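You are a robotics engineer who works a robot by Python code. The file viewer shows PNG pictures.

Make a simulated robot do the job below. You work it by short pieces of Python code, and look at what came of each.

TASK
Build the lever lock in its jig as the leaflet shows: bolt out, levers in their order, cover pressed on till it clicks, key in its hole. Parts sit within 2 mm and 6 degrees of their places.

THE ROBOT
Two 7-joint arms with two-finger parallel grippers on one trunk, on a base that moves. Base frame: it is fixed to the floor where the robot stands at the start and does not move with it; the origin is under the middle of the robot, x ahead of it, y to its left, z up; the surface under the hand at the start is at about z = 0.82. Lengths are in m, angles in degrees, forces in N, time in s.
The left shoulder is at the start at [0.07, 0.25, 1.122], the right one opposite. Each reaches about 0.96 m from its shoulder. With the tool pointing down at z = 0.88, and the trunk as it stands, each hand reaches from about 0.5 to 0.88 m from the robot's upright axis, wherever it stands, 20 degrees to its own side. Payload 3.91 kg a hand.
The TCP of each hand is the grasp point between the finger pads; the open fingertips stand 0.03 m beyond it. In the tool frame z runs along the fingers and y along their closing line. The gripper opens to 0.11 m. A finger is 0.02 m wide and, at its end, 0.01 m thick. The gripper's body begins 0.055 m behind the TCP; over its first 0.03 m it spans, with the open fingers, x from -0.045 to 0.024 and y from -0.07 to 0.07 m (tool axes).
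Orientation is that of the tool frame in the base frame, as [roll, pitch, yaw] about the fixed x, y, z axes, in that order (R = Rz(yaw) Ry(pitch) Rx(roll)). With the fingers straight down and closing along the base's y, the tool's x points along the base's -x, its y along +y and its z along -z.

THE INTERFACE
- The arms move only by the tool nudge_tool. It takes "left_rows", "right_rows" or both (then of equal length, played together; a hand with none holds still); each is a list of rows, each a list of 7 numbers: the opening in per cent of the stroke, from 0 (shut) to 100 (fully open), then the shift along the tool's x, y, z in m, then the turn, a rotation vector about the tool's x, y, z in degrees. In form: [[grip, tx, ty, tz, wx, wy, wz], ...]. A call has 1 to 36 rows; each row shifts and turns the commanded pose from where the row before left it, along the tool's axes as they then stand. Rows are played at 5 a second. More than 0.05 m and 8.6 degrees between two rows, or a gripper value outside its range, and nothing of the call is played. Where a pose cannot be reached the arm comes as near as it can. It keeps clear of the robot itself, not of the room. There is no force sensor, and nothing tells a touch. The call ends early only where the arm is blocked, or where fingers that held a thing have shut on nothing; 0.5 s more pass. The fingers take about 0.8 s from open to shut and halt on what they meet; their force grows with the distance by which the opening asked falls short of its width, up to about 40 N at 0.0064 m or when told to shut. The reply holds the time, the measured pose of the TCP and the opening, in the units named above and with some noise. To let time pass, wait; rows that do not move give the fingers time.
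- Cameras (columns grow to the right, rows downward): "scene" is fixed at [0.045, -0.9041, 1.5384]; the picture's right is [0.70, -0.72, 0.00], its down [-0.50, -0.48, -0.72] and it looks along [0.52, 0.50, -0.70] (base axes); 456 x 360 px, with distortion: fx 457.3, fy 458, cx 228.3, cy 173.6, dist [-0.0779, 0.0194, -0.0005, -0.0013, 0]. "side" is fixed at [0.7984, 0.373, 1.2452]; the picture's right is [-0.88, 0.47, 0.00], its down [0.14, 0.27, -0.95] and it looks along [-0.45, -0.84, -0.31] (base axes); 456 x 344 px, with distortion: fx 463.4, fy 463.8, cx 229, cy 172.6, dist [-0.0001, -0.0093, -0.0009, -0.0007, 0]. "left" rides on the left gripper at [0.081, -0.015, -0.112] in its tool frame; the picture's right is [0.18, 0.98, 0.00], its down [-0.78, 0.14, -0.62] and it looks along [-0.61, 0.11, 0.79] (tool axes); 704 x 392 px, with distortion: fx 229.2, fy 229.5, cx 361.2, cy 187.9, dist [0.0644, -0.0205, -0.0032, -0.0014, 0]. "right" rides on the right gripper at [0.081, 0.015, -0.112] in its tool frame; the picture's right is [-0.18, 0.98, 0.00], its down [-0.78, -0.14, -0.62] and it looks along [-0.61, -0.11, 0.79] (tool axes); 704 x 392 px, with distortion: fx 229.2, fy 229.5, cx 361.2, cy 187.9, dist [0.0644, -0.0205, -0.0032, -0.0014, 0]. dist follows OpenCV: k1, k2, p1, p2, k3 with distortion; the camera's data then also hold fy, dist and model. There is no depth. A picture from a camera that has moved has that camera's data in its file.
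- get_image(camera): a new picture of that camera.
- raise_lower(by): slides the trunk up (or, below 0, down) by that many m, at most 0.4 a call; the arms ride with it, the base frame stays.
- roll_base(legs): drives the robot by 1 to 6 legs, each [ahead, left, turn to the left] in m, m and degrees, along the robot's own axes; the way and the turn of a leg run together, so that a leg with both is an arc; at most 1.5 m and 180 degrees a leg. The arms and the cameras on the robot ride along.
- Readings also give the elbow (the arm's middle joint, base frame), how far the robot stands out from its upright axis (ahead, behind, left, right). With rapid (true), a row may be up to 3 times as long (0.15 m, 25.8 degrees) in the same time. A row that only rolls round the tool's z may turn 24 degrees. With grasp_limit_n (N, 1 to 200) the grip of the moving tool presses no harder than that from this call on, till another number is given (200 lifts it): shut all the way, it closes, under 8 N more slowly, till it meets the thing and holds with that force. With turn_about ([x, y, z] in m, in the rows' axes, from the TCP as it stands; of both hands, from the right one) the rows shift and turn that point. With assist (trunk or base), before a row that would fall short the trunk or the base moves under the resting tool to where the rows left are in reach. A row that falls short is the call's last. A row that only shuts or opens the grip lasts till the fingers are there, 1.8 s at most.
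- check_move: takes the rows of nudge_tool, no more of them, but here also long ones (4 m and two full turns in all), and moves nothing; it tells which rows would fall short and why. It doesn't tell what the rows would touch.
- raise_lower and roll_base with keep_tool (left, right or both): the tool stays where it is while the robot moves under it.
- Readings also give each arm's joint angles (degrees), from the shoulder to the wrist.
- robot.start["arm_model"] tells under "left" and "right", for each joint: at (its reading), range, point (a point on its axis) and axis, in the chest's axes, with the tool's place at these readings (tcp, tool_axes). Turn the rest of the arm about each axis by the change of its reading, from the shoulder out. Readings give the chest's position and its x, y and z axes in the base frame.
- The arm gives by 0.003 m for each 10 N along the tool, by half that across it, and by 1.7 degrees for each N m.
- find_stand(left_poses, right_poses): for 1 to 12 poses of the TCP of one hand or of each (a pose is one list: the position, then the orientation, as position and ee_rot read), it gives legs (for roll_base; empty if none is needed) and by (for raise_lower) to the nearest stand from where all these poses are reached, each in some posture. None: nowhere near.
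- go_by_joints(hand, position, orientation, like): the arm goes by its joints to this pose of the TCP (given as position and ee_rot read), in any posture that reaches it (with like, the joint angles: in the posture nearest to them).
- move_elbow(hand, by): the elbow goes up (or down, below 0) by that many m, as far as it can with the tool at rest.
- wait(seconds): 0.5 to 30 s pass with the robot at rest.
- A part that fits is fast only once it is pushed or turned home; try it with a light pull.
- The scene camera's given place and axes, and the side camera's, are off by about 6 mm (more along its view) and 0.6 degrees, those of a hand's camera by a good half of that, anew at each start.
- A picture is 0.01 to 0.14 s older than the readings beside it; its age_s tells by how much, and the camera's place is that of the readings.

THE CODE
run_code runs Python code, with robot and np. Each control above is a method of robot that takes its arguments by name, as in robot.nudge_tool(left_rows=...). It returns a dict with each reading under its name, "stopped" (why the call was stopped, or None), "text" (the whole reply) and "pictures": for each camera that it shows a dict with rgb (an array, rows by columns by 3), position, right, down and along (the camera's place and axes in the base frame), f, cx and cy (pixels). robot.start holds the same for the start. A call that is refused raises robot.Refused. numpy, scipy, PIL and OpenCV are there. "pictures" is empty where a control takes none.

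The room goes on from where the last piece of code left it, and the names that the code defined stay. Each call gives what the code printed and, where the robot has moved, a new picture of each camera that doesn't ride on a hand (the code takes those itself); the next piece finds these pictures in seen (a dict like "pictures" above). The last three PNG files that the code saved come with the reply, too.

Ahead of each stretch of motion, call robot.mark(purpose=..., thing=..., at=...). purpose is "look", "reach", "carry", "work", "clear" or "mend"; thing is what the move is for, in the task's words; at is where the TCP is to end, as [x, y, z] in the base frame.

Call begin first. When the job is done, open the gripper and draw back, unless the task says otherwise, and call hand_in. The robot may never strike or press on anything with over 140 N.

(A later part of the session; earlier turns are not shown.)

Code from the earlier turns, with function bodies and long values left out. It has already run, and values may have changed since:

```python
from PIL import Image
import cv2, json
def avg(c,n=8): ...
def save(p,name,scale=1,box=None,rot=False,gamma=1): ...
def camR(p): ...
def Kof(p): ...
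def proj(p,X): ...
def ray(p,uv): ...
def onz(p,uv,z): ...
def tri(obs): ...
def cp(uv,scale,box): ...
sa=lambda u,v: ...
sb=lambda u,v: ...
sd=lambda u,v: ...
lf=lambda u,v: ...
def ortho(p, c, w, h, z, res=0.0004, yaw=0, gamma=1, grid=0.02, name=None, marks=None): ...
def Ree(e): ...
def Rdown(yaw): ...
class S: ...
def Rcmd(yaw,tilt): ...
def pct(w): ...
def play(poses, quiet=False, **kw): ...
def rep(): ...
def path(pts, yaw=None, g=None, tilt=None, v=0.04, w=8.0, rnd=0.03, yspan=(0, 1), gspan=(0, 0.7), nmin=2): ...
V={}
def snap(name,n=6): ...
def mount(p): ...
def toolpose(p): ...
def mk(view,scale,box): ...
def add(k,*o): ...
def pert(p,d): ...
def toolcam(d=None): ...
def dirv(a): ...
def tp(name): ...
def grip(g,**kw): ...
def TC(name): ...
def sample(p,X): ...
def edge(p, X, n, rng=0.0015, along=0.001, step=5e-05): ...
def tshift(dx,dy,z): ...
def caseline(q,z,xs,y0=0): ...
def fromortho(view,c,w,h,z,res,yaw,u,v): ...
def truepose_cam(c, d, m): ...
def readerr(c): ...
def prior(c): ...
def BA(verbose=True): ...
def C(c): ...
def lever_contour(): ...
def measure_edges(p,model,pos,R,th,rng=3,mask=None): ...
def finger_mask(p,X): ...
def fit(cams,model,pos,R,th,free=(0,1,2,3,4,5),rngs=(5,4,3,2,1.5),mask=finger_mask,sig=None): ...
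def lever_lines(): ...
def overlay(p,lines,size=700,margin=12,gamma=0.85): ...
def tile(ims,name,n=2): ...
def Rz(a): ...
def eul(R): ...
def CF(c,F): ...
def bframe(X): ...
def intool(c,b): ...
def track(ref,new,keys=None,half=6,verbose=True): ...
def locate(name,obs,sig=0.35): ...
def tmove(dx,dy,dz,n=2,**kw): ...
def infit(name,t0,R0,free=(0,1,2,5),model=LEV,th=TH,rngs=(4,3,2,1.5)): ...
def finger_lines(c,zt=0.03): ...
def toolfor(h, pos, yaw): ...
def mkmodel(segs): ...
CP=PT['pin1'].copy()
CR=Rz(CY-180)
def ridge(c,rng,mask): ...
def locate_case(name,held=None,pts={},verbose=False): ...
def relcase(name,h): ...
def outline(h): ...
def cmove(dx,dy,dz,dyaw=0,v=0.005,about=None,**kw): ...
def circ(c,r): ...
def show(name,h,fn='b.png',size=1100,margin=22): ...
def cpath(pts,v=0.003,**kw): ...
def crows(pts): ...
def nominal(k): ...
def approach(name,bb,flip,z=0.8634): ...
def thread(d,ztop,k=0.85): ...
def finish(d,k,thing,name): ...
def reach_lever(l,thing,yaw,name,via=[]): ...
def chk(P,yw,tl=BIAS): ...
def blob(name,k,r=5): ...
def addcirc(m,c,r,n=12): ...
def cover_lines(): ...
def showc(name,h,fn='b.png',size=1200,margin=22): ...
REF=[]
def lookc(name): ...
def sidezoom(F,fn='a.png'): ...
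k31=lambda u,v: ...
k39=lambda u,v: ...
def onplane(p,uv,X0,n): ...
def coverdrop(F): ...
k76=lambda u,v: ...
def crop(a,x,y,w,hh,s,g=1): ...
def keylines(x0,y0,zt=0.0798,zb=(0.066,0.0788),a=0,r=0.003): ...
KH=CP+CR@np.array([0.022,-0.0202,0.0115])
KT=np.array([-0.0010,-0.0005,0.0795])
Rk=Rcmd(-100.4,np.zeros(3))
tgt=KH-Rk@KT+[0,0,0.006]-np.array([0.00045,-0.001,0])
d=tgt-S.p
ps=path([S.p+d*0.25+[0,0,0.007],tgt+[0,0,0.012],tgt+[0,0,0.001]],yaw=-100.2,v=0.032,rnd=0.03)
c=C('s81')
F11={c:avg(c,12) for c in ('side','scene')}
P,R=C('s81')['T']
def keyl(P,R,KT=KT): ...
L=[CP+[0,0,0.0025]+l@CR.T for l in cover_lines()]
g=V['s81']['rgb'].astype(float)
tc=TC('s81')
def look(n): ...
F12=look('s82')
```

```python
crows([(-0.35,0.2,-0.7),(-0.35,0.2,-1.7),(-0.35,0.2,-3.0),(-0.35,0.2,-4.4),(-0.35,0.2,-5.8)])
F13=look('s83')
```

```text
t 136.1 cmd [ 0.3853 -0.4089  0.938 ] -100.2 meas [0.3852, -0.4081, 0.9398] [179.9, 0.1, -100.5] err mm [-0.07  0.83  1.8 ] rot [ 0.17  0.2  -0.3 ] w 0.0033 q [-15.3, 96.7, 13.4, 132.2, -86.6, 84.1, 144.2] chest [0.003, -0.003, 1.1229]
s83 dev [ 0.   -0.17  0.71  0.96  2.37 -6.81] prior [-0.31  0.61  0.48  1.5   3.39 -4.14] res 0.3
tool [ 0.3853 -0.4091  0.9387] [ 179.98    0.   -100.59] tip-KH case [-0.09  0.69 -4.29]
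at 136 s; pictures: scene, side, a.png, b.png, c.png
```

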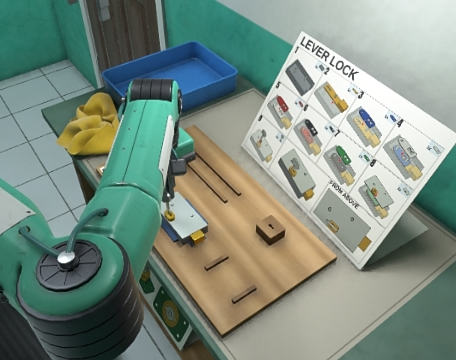

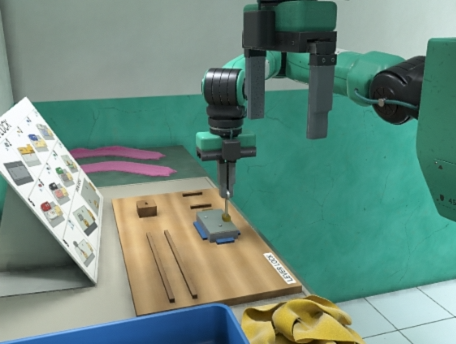

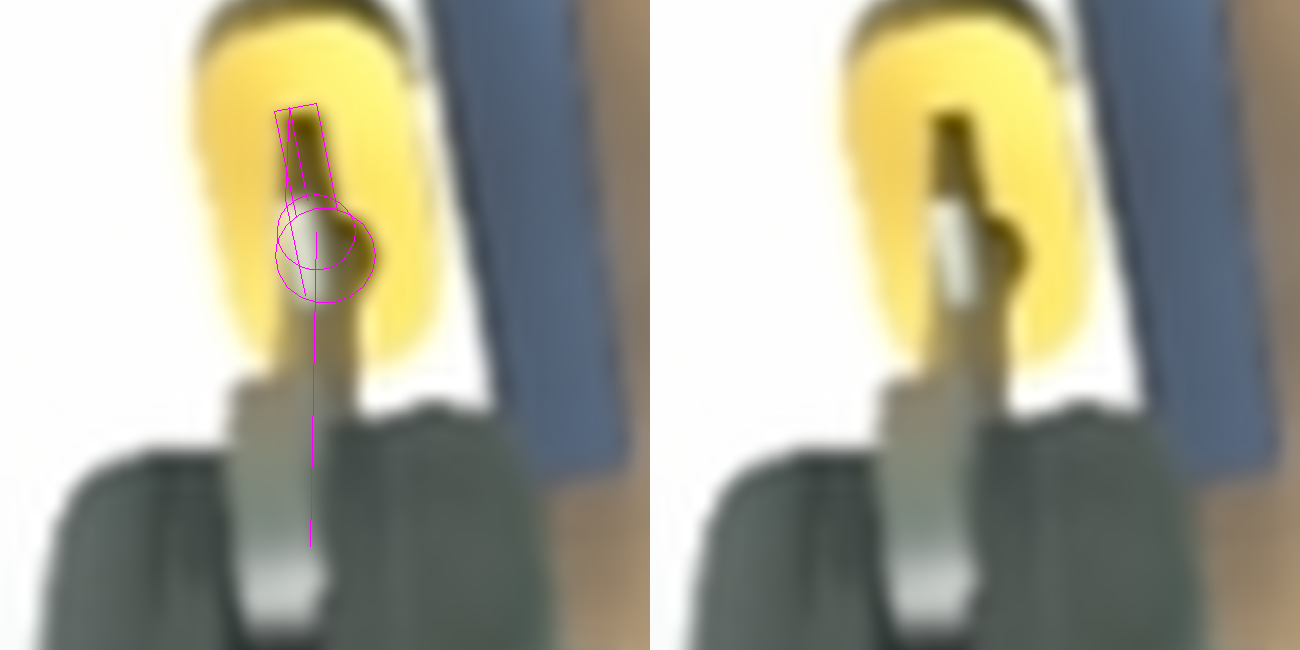

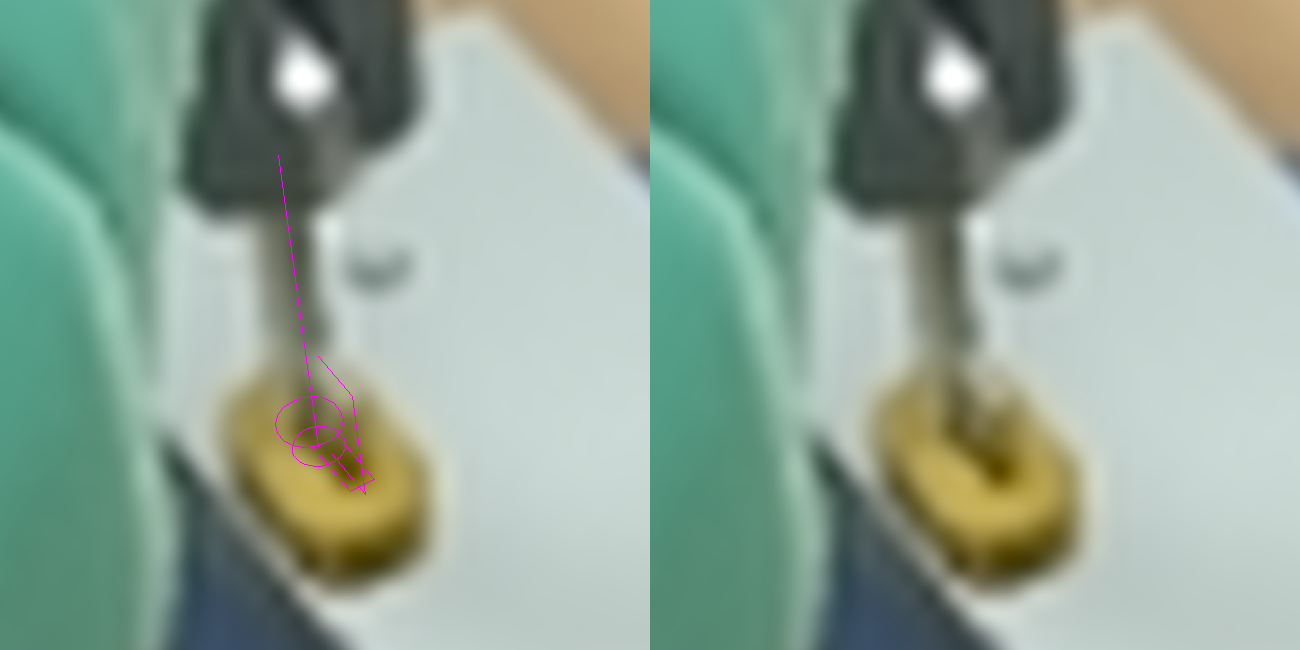

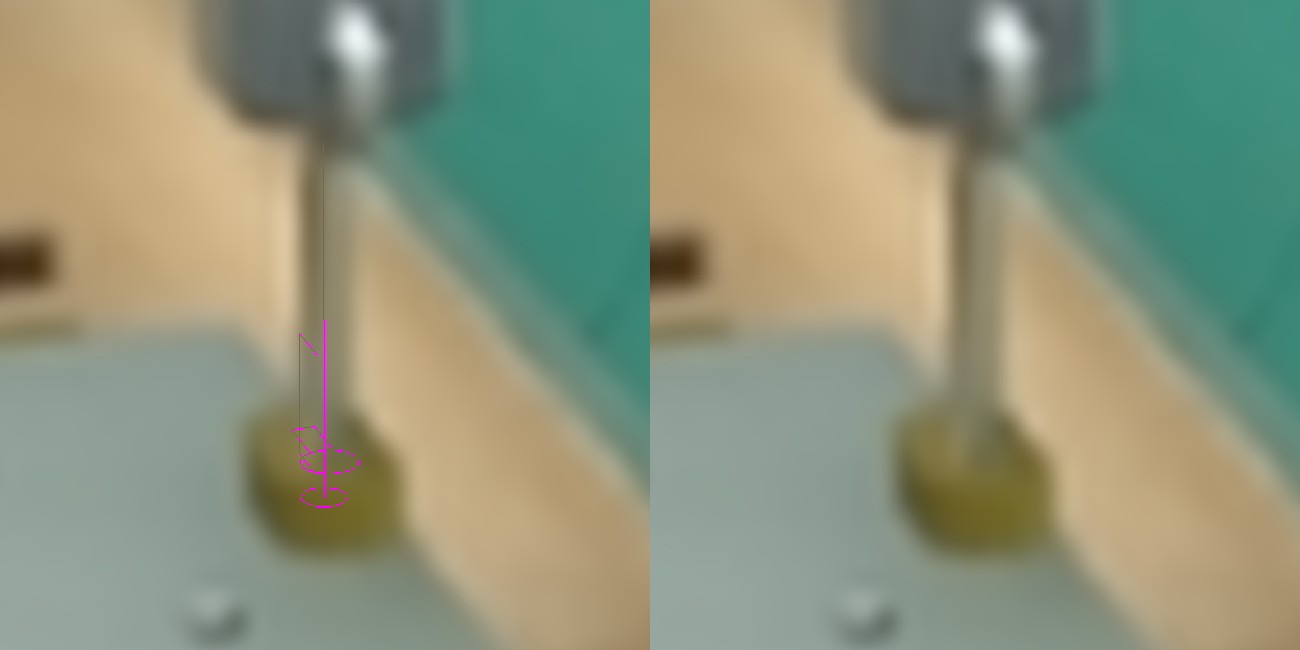

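```python
im=Image.new('RGB',(1500,900))
for i,n in enumerate(('s81','s82','s83')): im.paste(crop(V[n]['rgb'],345,113,28,50,18,0.9),(500*i,0))
im.save('a.png')
for n in ('s81','s82','s83'):
    g=V[n]['rgb'].astype(float); print(n,np.round(g[122:143,358,2]).astype(int), np.round(g[137:145,354,2]).astype(int), np.round(g[130,355:364,2]).astype(int))
# hand's drop from the side camera
def shift(Fa,Fb,cn,X,h=(9,9)):
    u=proj(C(cn),X).round().astype(int); s=8
    A=cv2.resize(Fa[cn]['rgb'][u[1]-h[1]:u[1]+h[1],u[0]-h[0]:u[0]+h[0]].astype(np.float32),None,fx=s,fy=s,interpolation=cv2.INTER_CUBIC)
    m=18
    B=cv2.resize(Fb[cn]['rgb'][u[1]-h[1]-m:u[1]+h[1]+m,u[0]-h[0]-m:u[0]+h[0]+m].astype(np.float32),None,fx=s,fy=s,interpolation=cv2.INTER_CUBIC)
    r=cv2.matchTemplate(B,A,cv2.TM_CCOEFF_NORMED); _,q,_,l=cv2.minMaxLoc(r); d=np.array(l)/s-m
    k=(proj(C(cn),X-[0,0,0.001])-proj(C(cn),X))[1]
    return d,round(d[1]/k,2),round(q,3)
print(shift(F12,F13,'side',np.array([0.3842,-0.4097,0.9437+0.07]),(30,14)), shift(F11,F12,'side',np.array([0.3842,-0.4097,0.95+0.07]),(30,14)))
```

```text
s81 [ 77  85  88 107 166 187 189 187 187 183 175 152 110  97  96  96  94  88  86  89  91] [254 252 187 114  99 102 101 105] [124 133 135 187 156  96  63  70 129]
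s82 [ 55  57  62  91 164 193 197 196 192 184 168 141  97  82  83  86  88  86  85  88  91] [223 239 183 113  99 101 101 105] [123 101 133 192 154  86  54  54  86]
s83 [ 25  30  36  74 159 188 191 195 191 182 169 138  92  75  75  79  83  91  99 102 103] [186 214 170 109  97 100 100 104] [106 124 146 191 158  84  45  32  14]
(array([-0.25 ,  3.125]), np.float64(6.34), 0.991) (array([-0.875,  2.375]), np.float64(4.8), 0.992)
at 136 s; pictures: a.png
```

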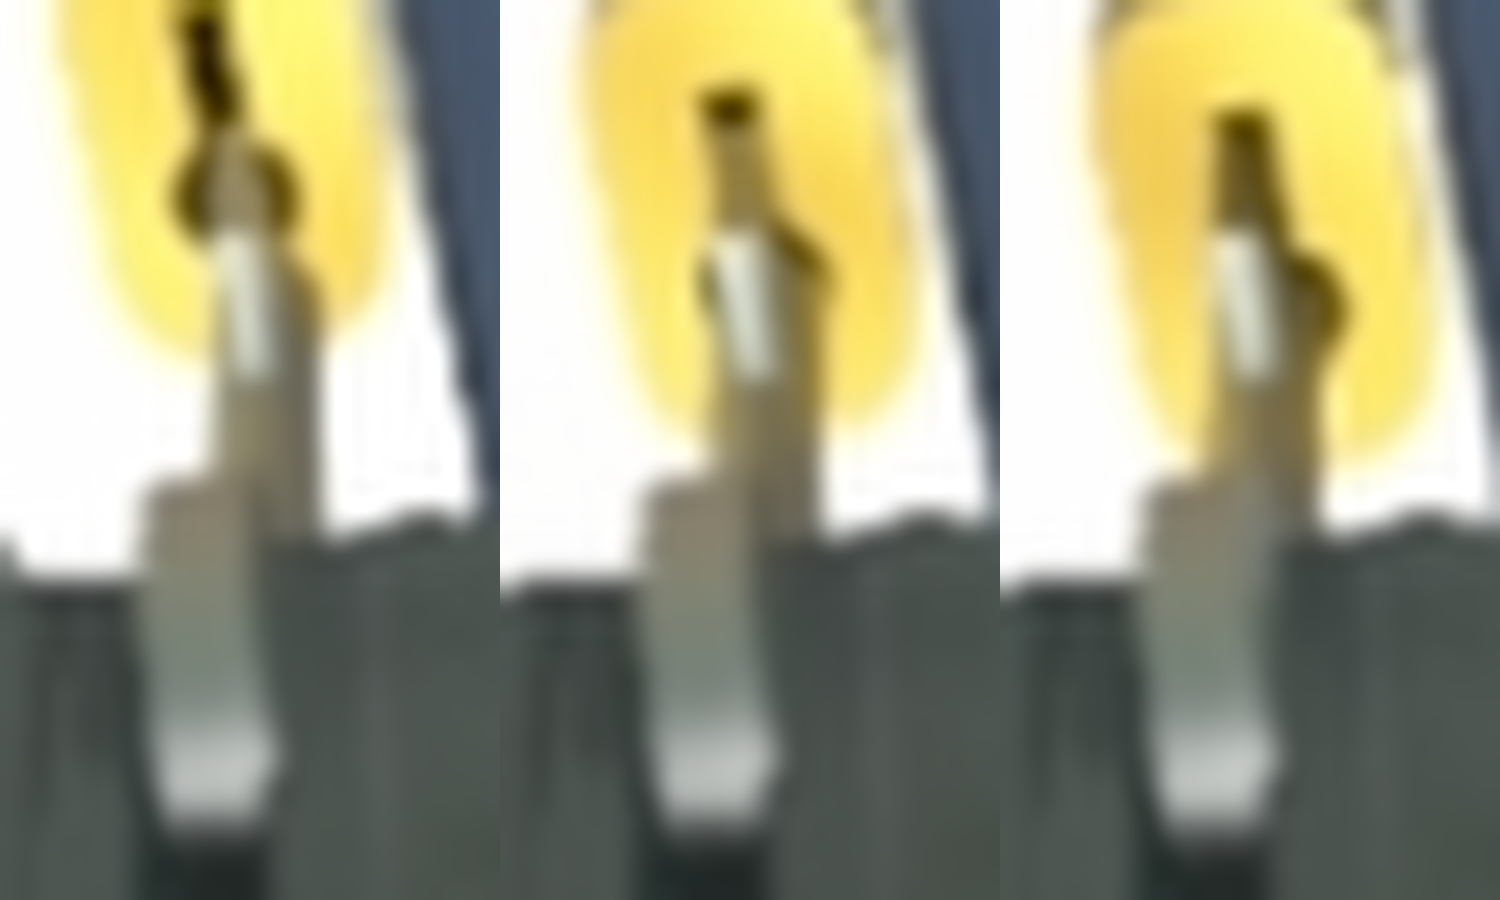

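```python
crows([(0.1,-0.3,-1.0),(0.1,-0.35,-3.0),(0.1,-0.35,-5.3),(0.1,-0.35,-7.6),(0.1,-0.35,-10.0),(0.1,-0.35,-12.0),(0.1,-0.35,-13.0)])
F14=look('s84')
print(shift(F13,F14,'side',np.array([0.3842,-0.4097,0.938+0.07]),(30,14)))
```

```text
t 137.7 cmd [ 0.3849 -0.409   0.925 ] -100.2 meas [0.3852, -0.4077, 0.9253] [-180.0, 0.1, -100.5] err mm [0.29 1.27 0.3 ] rot [ 0.15  0.1  -0.3 ] w 0.0033 q [-16.6, 96.3, 12.3, 132.4, -88.5, 82.5, 144.4] chest [0.0031, -0.0029, 1.1229]
s84 dev [-0.22 -0.56 -0.15  1.24  1.83 -7.33] prior [-0.49 -0.25 -0.08  1.7   2.47 -3.62] res 0.26
tool [ 0.3847 -0.4095  0.9248] [-179.99    0.02 -100.62] tip-KH case [  0.41   0.23 -18.15]
(array([0.5 , 6.75]), np.float64(13.74), 0.984)
at 138 s; pictures: scene, side, a.png, b.png, c.png
```

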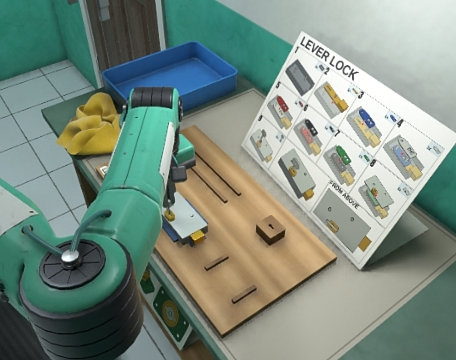

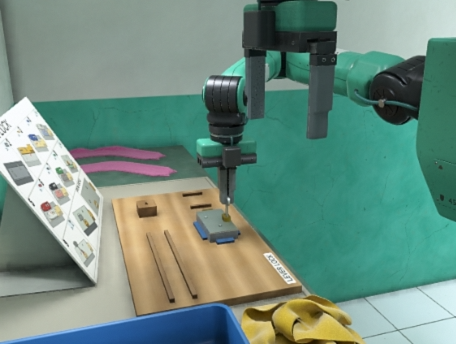

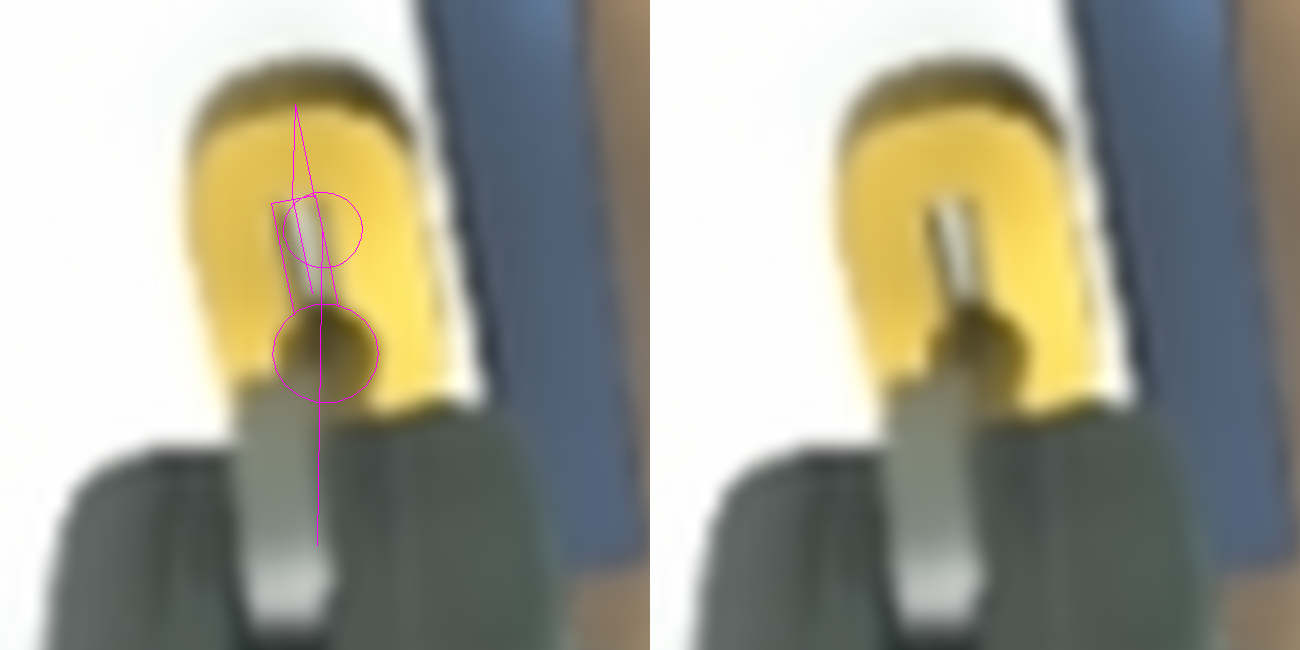

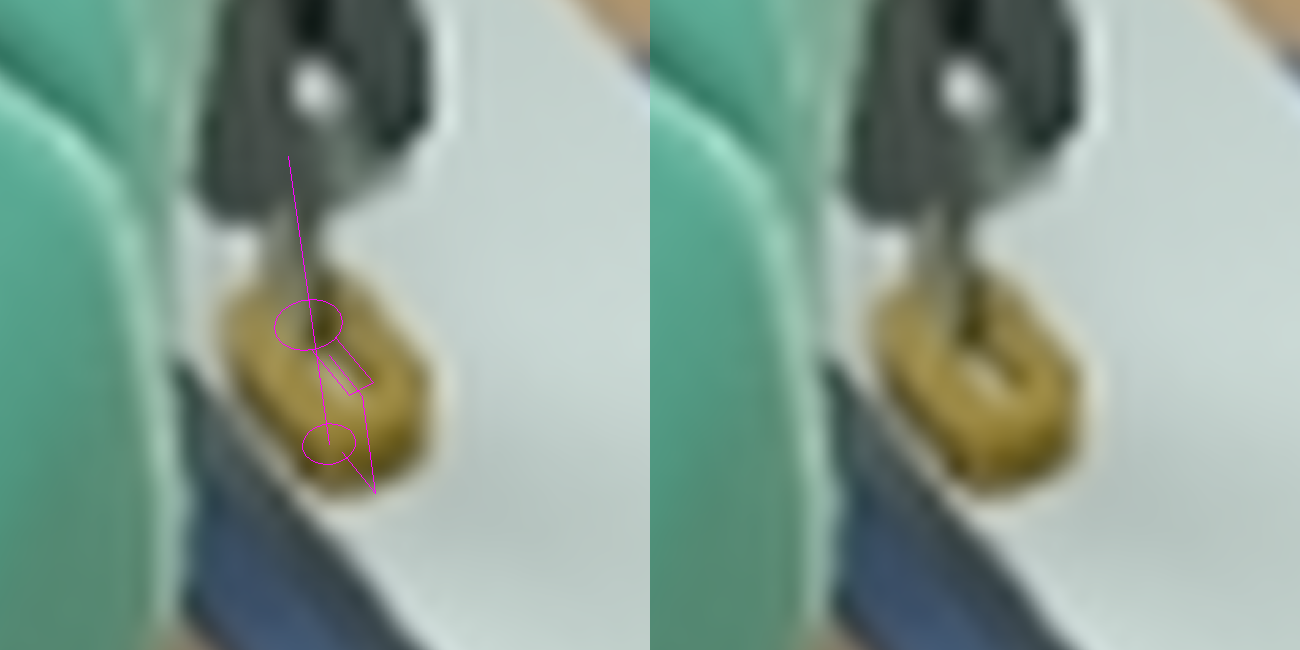

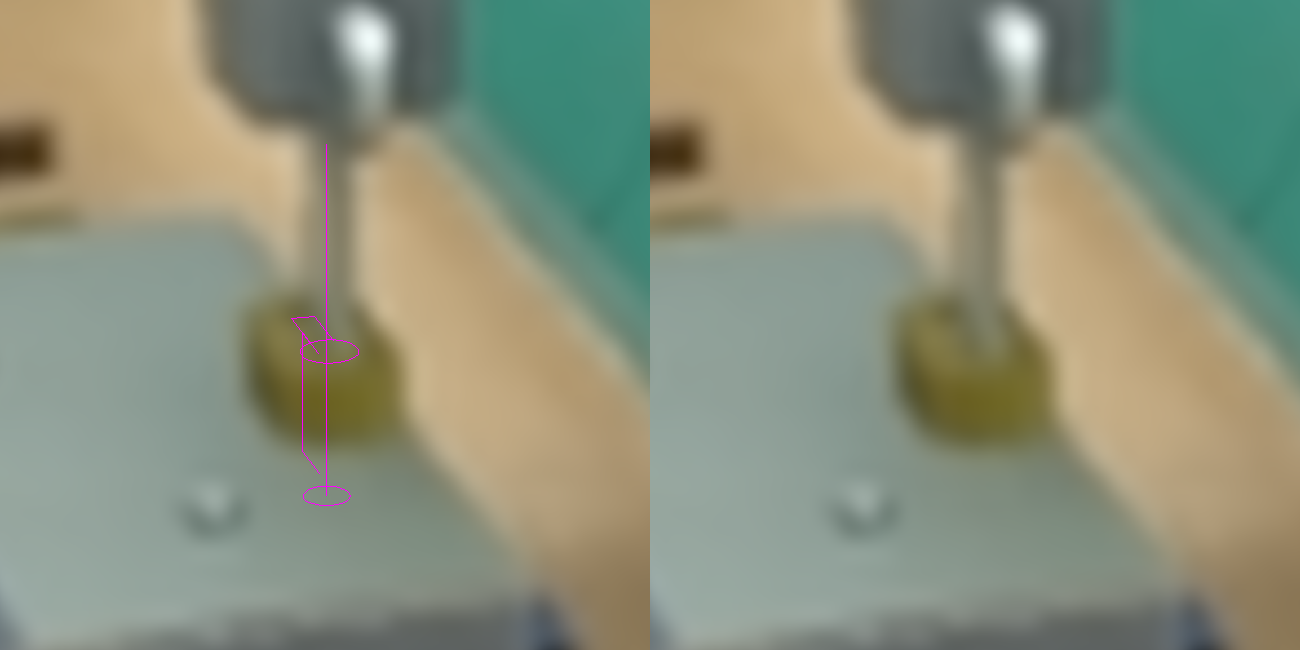

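```python
crows([(-0.1,0,-1.2),(-0.1,0,-3.5),(-0.1,0,-6.0),(-0.1,0,-8.5),(-0.1,0,-10.5),(-0.1,0,-12.0),(-0.1,0,-13.2),(-0.1,0,-14.0)])
F15=look('s85')
print(shift(F14,F15,'side',np.array([0.3842,-0.4097,0.925+0.07]),(30,14)))
for n in ('s83','s84','s85'):
    g=V[n]['rgb'].astype(float); print(n,np.round(g[137:145,354,2]).astype(int), np.round(g[150:163,356,2]).astype(int))
```

```text
t 139.6 cmd [ 0.3849 -0.4089  0.911 ] -100.2 meas [0.3846, -0.4086, 0.9148] [-180.0, 0.1, -100.5] err mm [-0.32  0.27  3.8 ] rot [ 0.15  0.1  -0.3 ] w 0.0033 q [-19.2, 96.7, 12.8, 132.2, -89.8, 80.8, 144.6] chest [0.0025, -0.0014, 1.1224]
s85 dev [-0.24 -0.17  2.98  0.57  1.48 -6.67] prior [-0.4   0.08  2.05  1.1   2.62 -3.08] res 0.26
tool [ 0.3847 -0.409   0.914 ] [-179.96   -0.01 -100.58] tip-KH case [ -0.03   0.18 -29.02]
(array([-0.125,  5.625]), np.float64(11.55), 0.991)
s83 [186 214 170 109  97 100 100 104] [112 119 131 150 169 183 187 169 122  76  48  36  34]
s84 [ 88 100  85  69  80  92  98 104] [113 119 130 147 166 179 181 160 109  65  42  34  33]
s85 [60 68 70 74 85 92 95 99] [113 120 132 150 170 186 190 172 125  78  49  37  35]
at 140 s; pictures: scene, side, a.png, b.png, c.png
```

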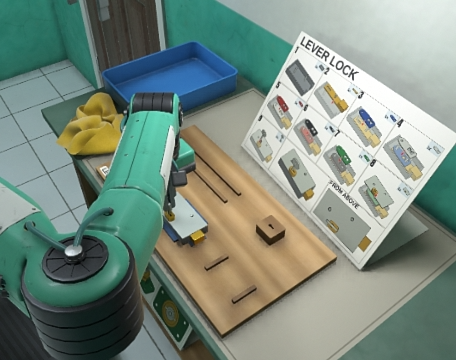

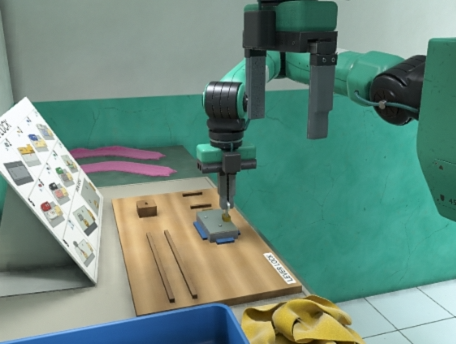

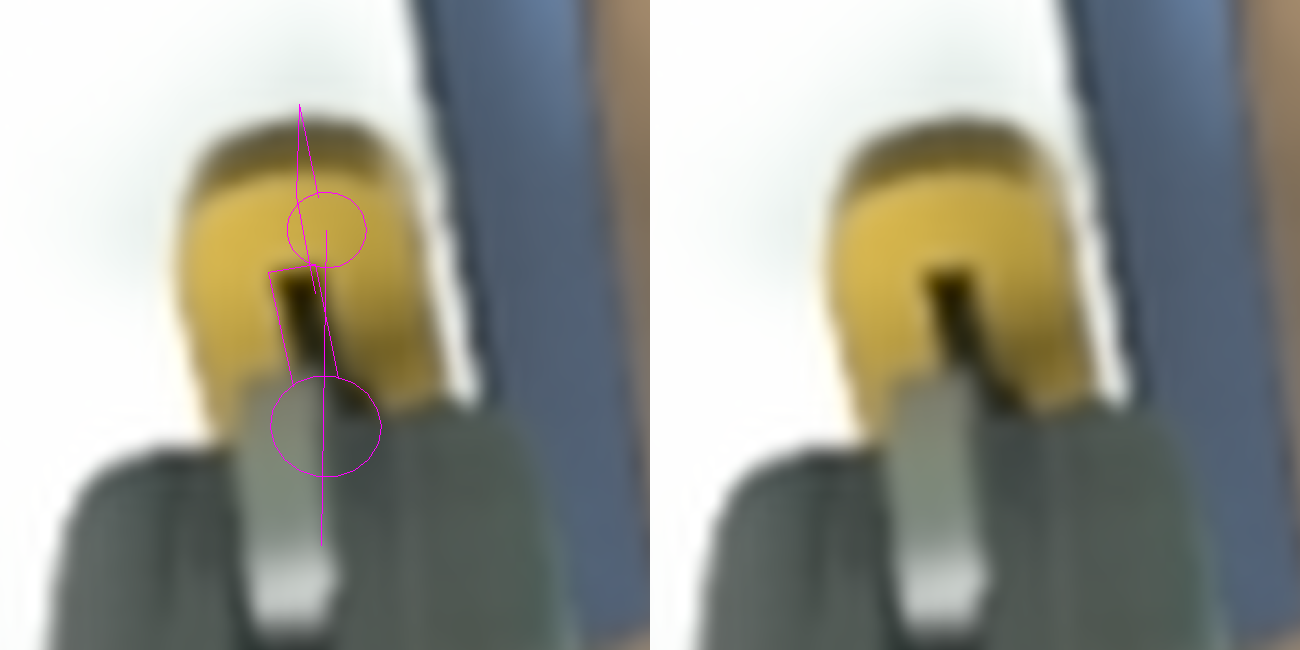

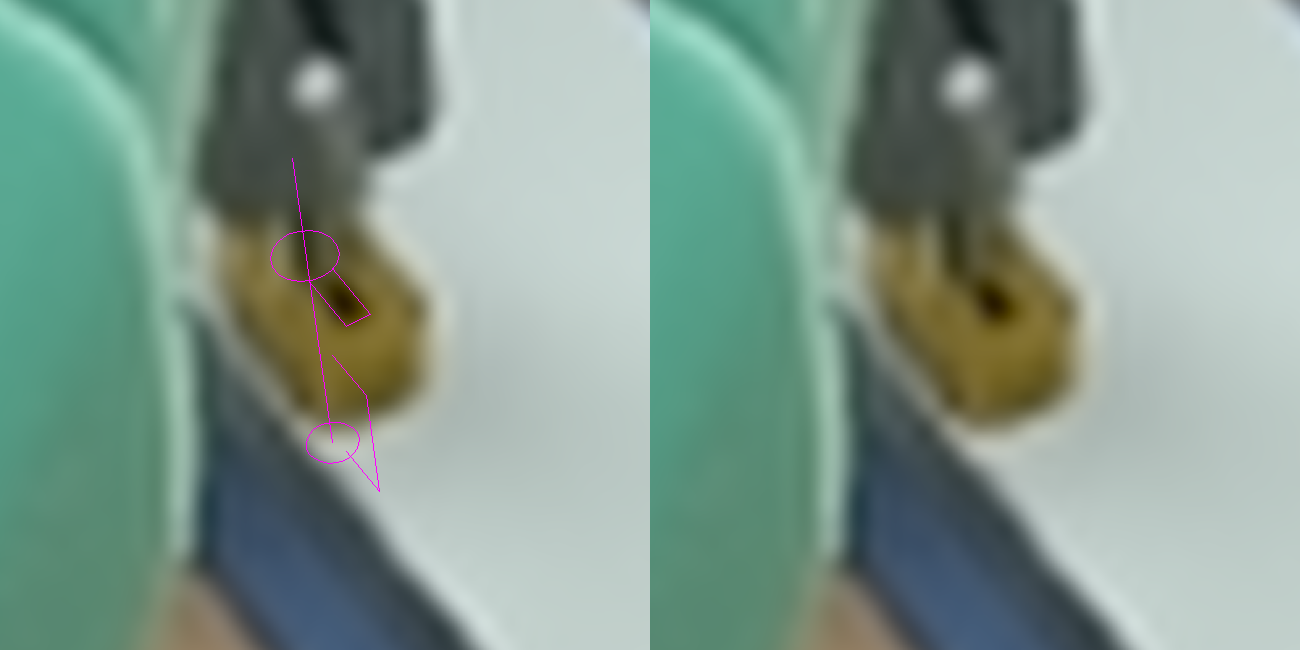

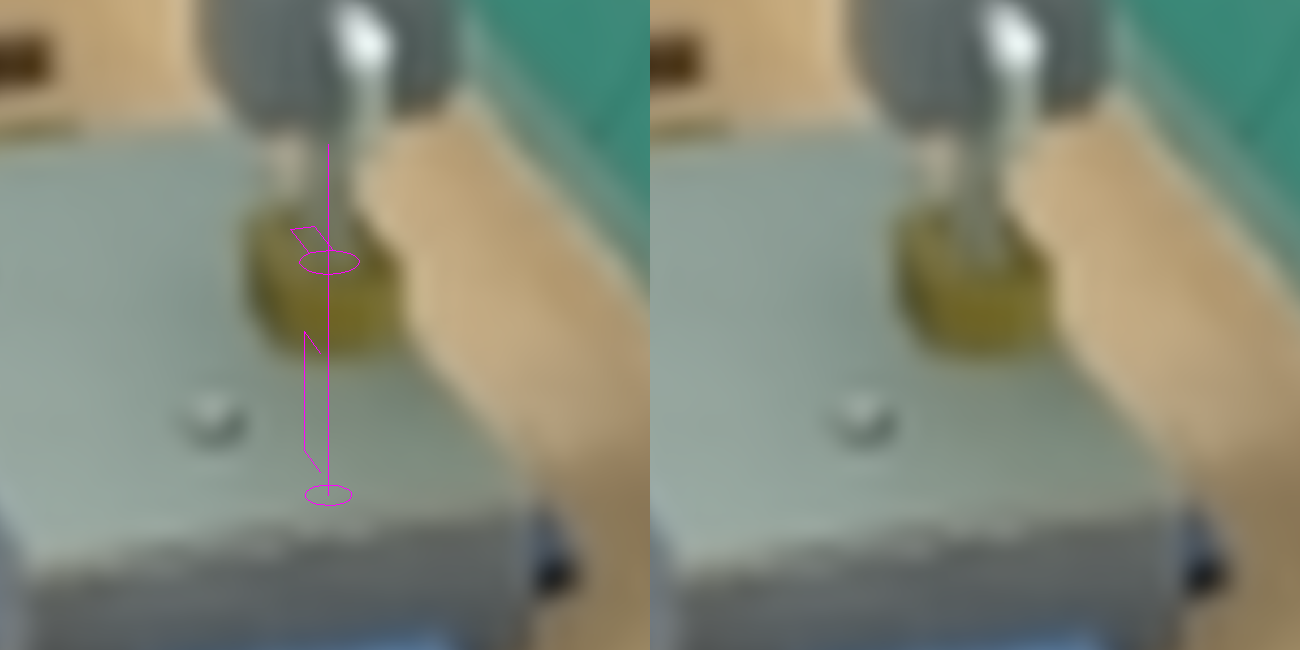

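```python
print([ (n,np.round(V[n]['cmd'][0],3).tolist()) for n in V if 'cmd' in V[n] and np.linalg.norm(V[n]['cmd'][0][:2]-KH[:2])<0.09])
```

```text
[('s6', [0.397, -0.458, 0.894]), ('s7', [0.398, -0.458, 0.889]), ('s8', [0.398, -0.459, 0.872]), ('s9', [0.398, -0.459, 0.866]), ('s10', [0.41, -0.429, 0.925]), ('s26', [0.402, -0.413, 0.894]), ('s27', [0.4, -0.412, 0.887]), ('s28', [0.401, -0.411, 0.882]), ('s29', [0.4, -0.412, 0.871]), ('s30', [0.4, -0.412, 0.908]), ('s35', [0.405, -0.418, 0.895]), ('s36', [0.404, -0.419, 0.891]), ('s37', [0.403, -0.419, 0.881]), ('s38', [0.403, -0.418, 0.908]), ('s42', [0.404, -0.418, 0.894]), ('s43', [0.404, -0.416, 0.889]), ('s44', [0.404, -0.416, 0.889]), ('s45', [0.403, -0.416, 0.889]), ('s46', [0.402, -0.416, 0.879]), ('s47', [0.403, -0.416, 0.908]), ('s51', [0.403, -0.416, 0.891]), ('s52', [0.403, -0.417, 0.889]), ('s53', [0.403, -0.416, 0.88]), ('s54', [0.403, -0.417, 0.908]), ('s59', [0.404, -0.418, 0.891]), ('s60', [0.403, -0.418, 0.888]), ('s61', [0.403, -0.418, 0.88]), ('s62', [0.405, -0.409, 0.874]), ('s63', [0.405, -0.409, 0.874]), ('s64', [0.405, -0.409, 0.901]), ('s68', [0.383, -0.41, 0.896]), ('s69', [0.384, -0.41, 0.893]), ('s70', [0.384, -0.41, 0.887]), ('s71', [0.384, -0.41, 0.882]), ('s72', [0.384, -0.41, 0.878]), ('s73', [0.384, -0.41, 0.889]), ('s74', [0.384, -0.41, 0.889]), ('s75', [0.384, -0.41, 0.94]), ('s81', [0.384, -0.408, 0.949]), ('s82', [0.385, -0.409, 0.944]), ('s83', [0.385, -0.409, 0.938]), ('s84', [0.385, -0.409, 0.925]), ('s85', [0.385, -0.409, 0.911])]
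at 140 s; pictures: none, as the robot has not moved
```

```python
L=[CP+[0,0,0.0025]+l@CR.T for l in cover_lines()]
foot=[l-[0,0,0.8635-0.835] for l in L[3:]]
im=Image.new('RGB',(1500,750))
for i,n in enumerate(('s30','s54')): im.paste(overlay(C(n),foot,size=750,margin=28,gamma=0.7),(750*i,0))
im.save('a.png')
im=Image.new('RGB',(1500,750))
im.paste(overlay(C('s10'),foot,size=750,margin=38,gamma=0.7),(0,0))
im.paste(overlay(C('scene'),foot,size=750,margin=22,gamma=0.7),(750,0))
im.save('b.png')
crop(F15['scene']['rgb'],270,145,110,105,10,1.2).save('c.png')
```

```text
at 140 s; pictures: a.png, b.png, c.png
```

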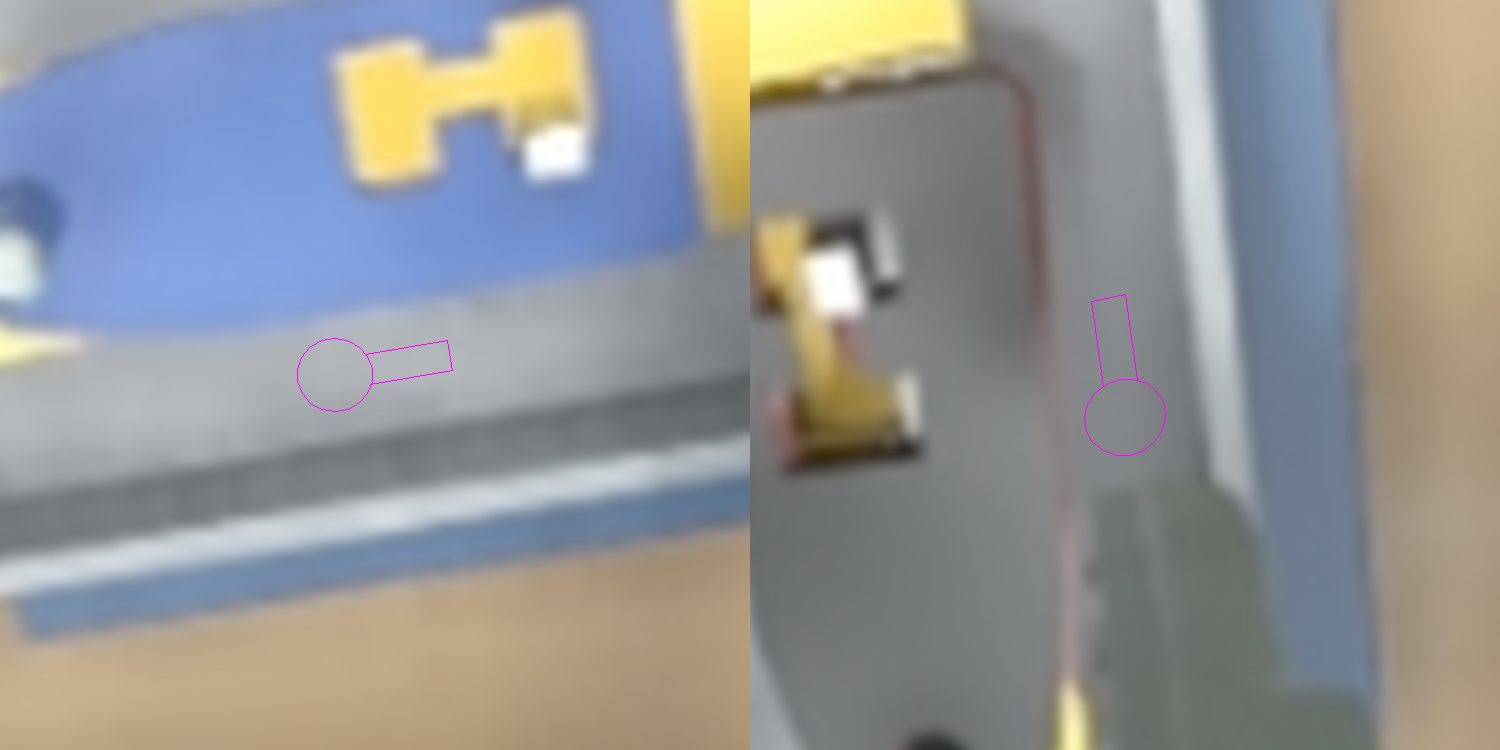

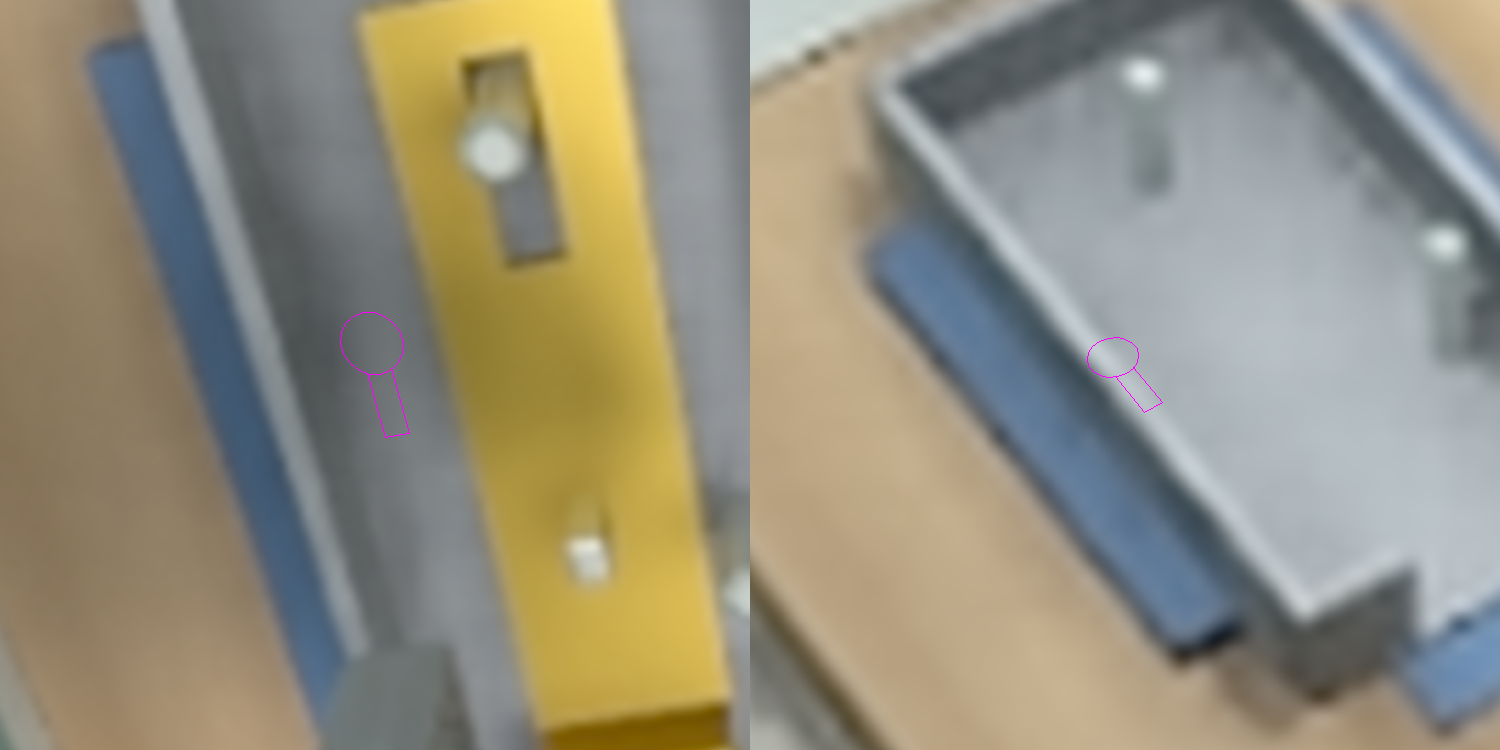

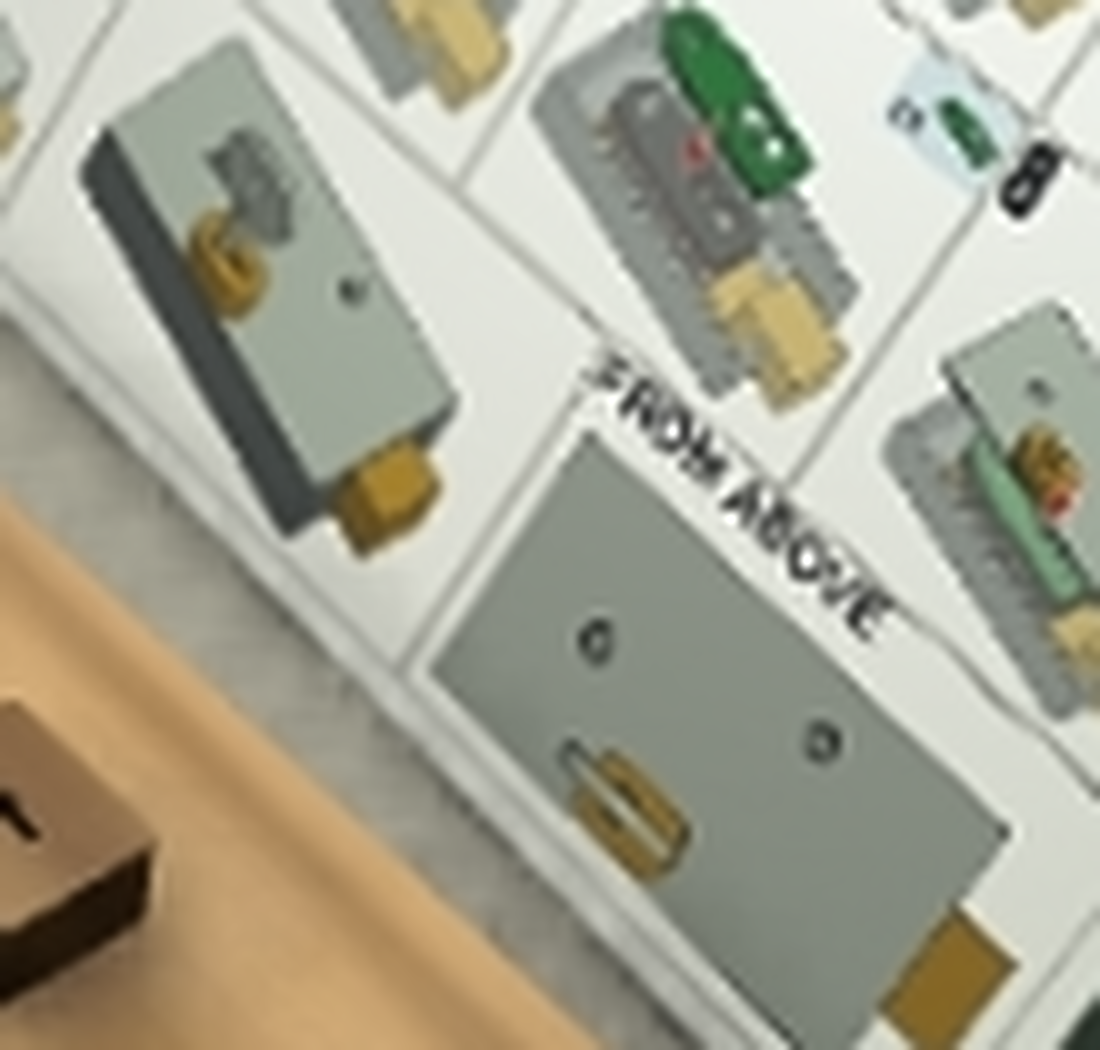

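```python
end=S.p+[0,0,0.075]
robot.mark(purpose='clear',thing='key',at=[float(x) for x in end])
p0=S.p.copy()
ps=[(p0+[0,0,dz*1e-3],S.yaw,S.tilt,g) for dz,g in [(1.2,0),(2.4,0),(2.7,pct(0.013)),(3.0,pct(0.020)),(3.6,pct(0.030)),(5,pct(0.042)),(9,pct(0.055)),(17,pct(0.07)),(30,pct(0.085)),(47,pct(0.1)),(62,100),(72,100),(75,100)]]
play(ps)
snap('s86',12); locate('s86',track('s54','s86',REF,half=5))
F16={k:avg(k,12) for k in ('side','scene')}
P85,R85=C('s85')['T']
bow=np.array([(-15,0,11),(15,0,11),(15,0,-11),(-15,0,-11),(-15,0,11)])*1e-3
bowtop=np.array([(-15,2,11),(15,2,11),(15,-2,11),(-15,-2,11),(-15,2,11)])*1e-3
KB=np.array([KH[0],KH[1],0.889])
A=L[:3]+[KB+bow@CR.T,KB+bowtop@CR.T,np.array([KH,KB])]
for q,fn in ((C('s86'),'a.png'),(CF('scene',F16),'b.png'),(CF('side',F16),'c.png')):
    i1=overlay(q,A,size=750,margin=14); i0=overlay(q,[l[[k]] for l in A for k in range(len(l))],size=750,margin=14)
    im=Image.new('RGB',(1500,750)); im.paste(i1,(0,0)); im.paste(i0,(750,0)); im.save(fn)
print(coverdrop(F16))
```

```text
t 142.9 cmd [ 0.3849 -0.4089  0.986 ] -100.2 meas [0.3844, -0.4089, 0.9863] [179.9, 0.0, -100.5] err mm [-0.52 -0.03  0.3 ] rot [ 0.07  0.22 -0.3 ] w 0.1099 q [-9.8, 97.3, 16.3, 131.7, -80.5, 90.0, 143.8] chest [0.0029, -0.0022, 1.1227]
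t_r1 [1.25 1.25] 0.97; t_r2 [1.25 1.25] 0.97; t_j1 [0.5  0.75] 0.99; t_b1 [0.5 0.5] 0.97; t_b2 [0.5 0.5] 0.98; t_lf [1.25 0.75] 0.98; t_j2 [0.5 1. ] 0.97; 
s86 dev [-0.72 -0.66  0.21 -0.53  2.28 -5.52] prior [-1.04 -0.01 -0.13  0.13  3.   -2.8 ] res 0.28
(3.01, 0.06)
at 143 s; pictures: scene, side, a.png, b.png, c.png
```

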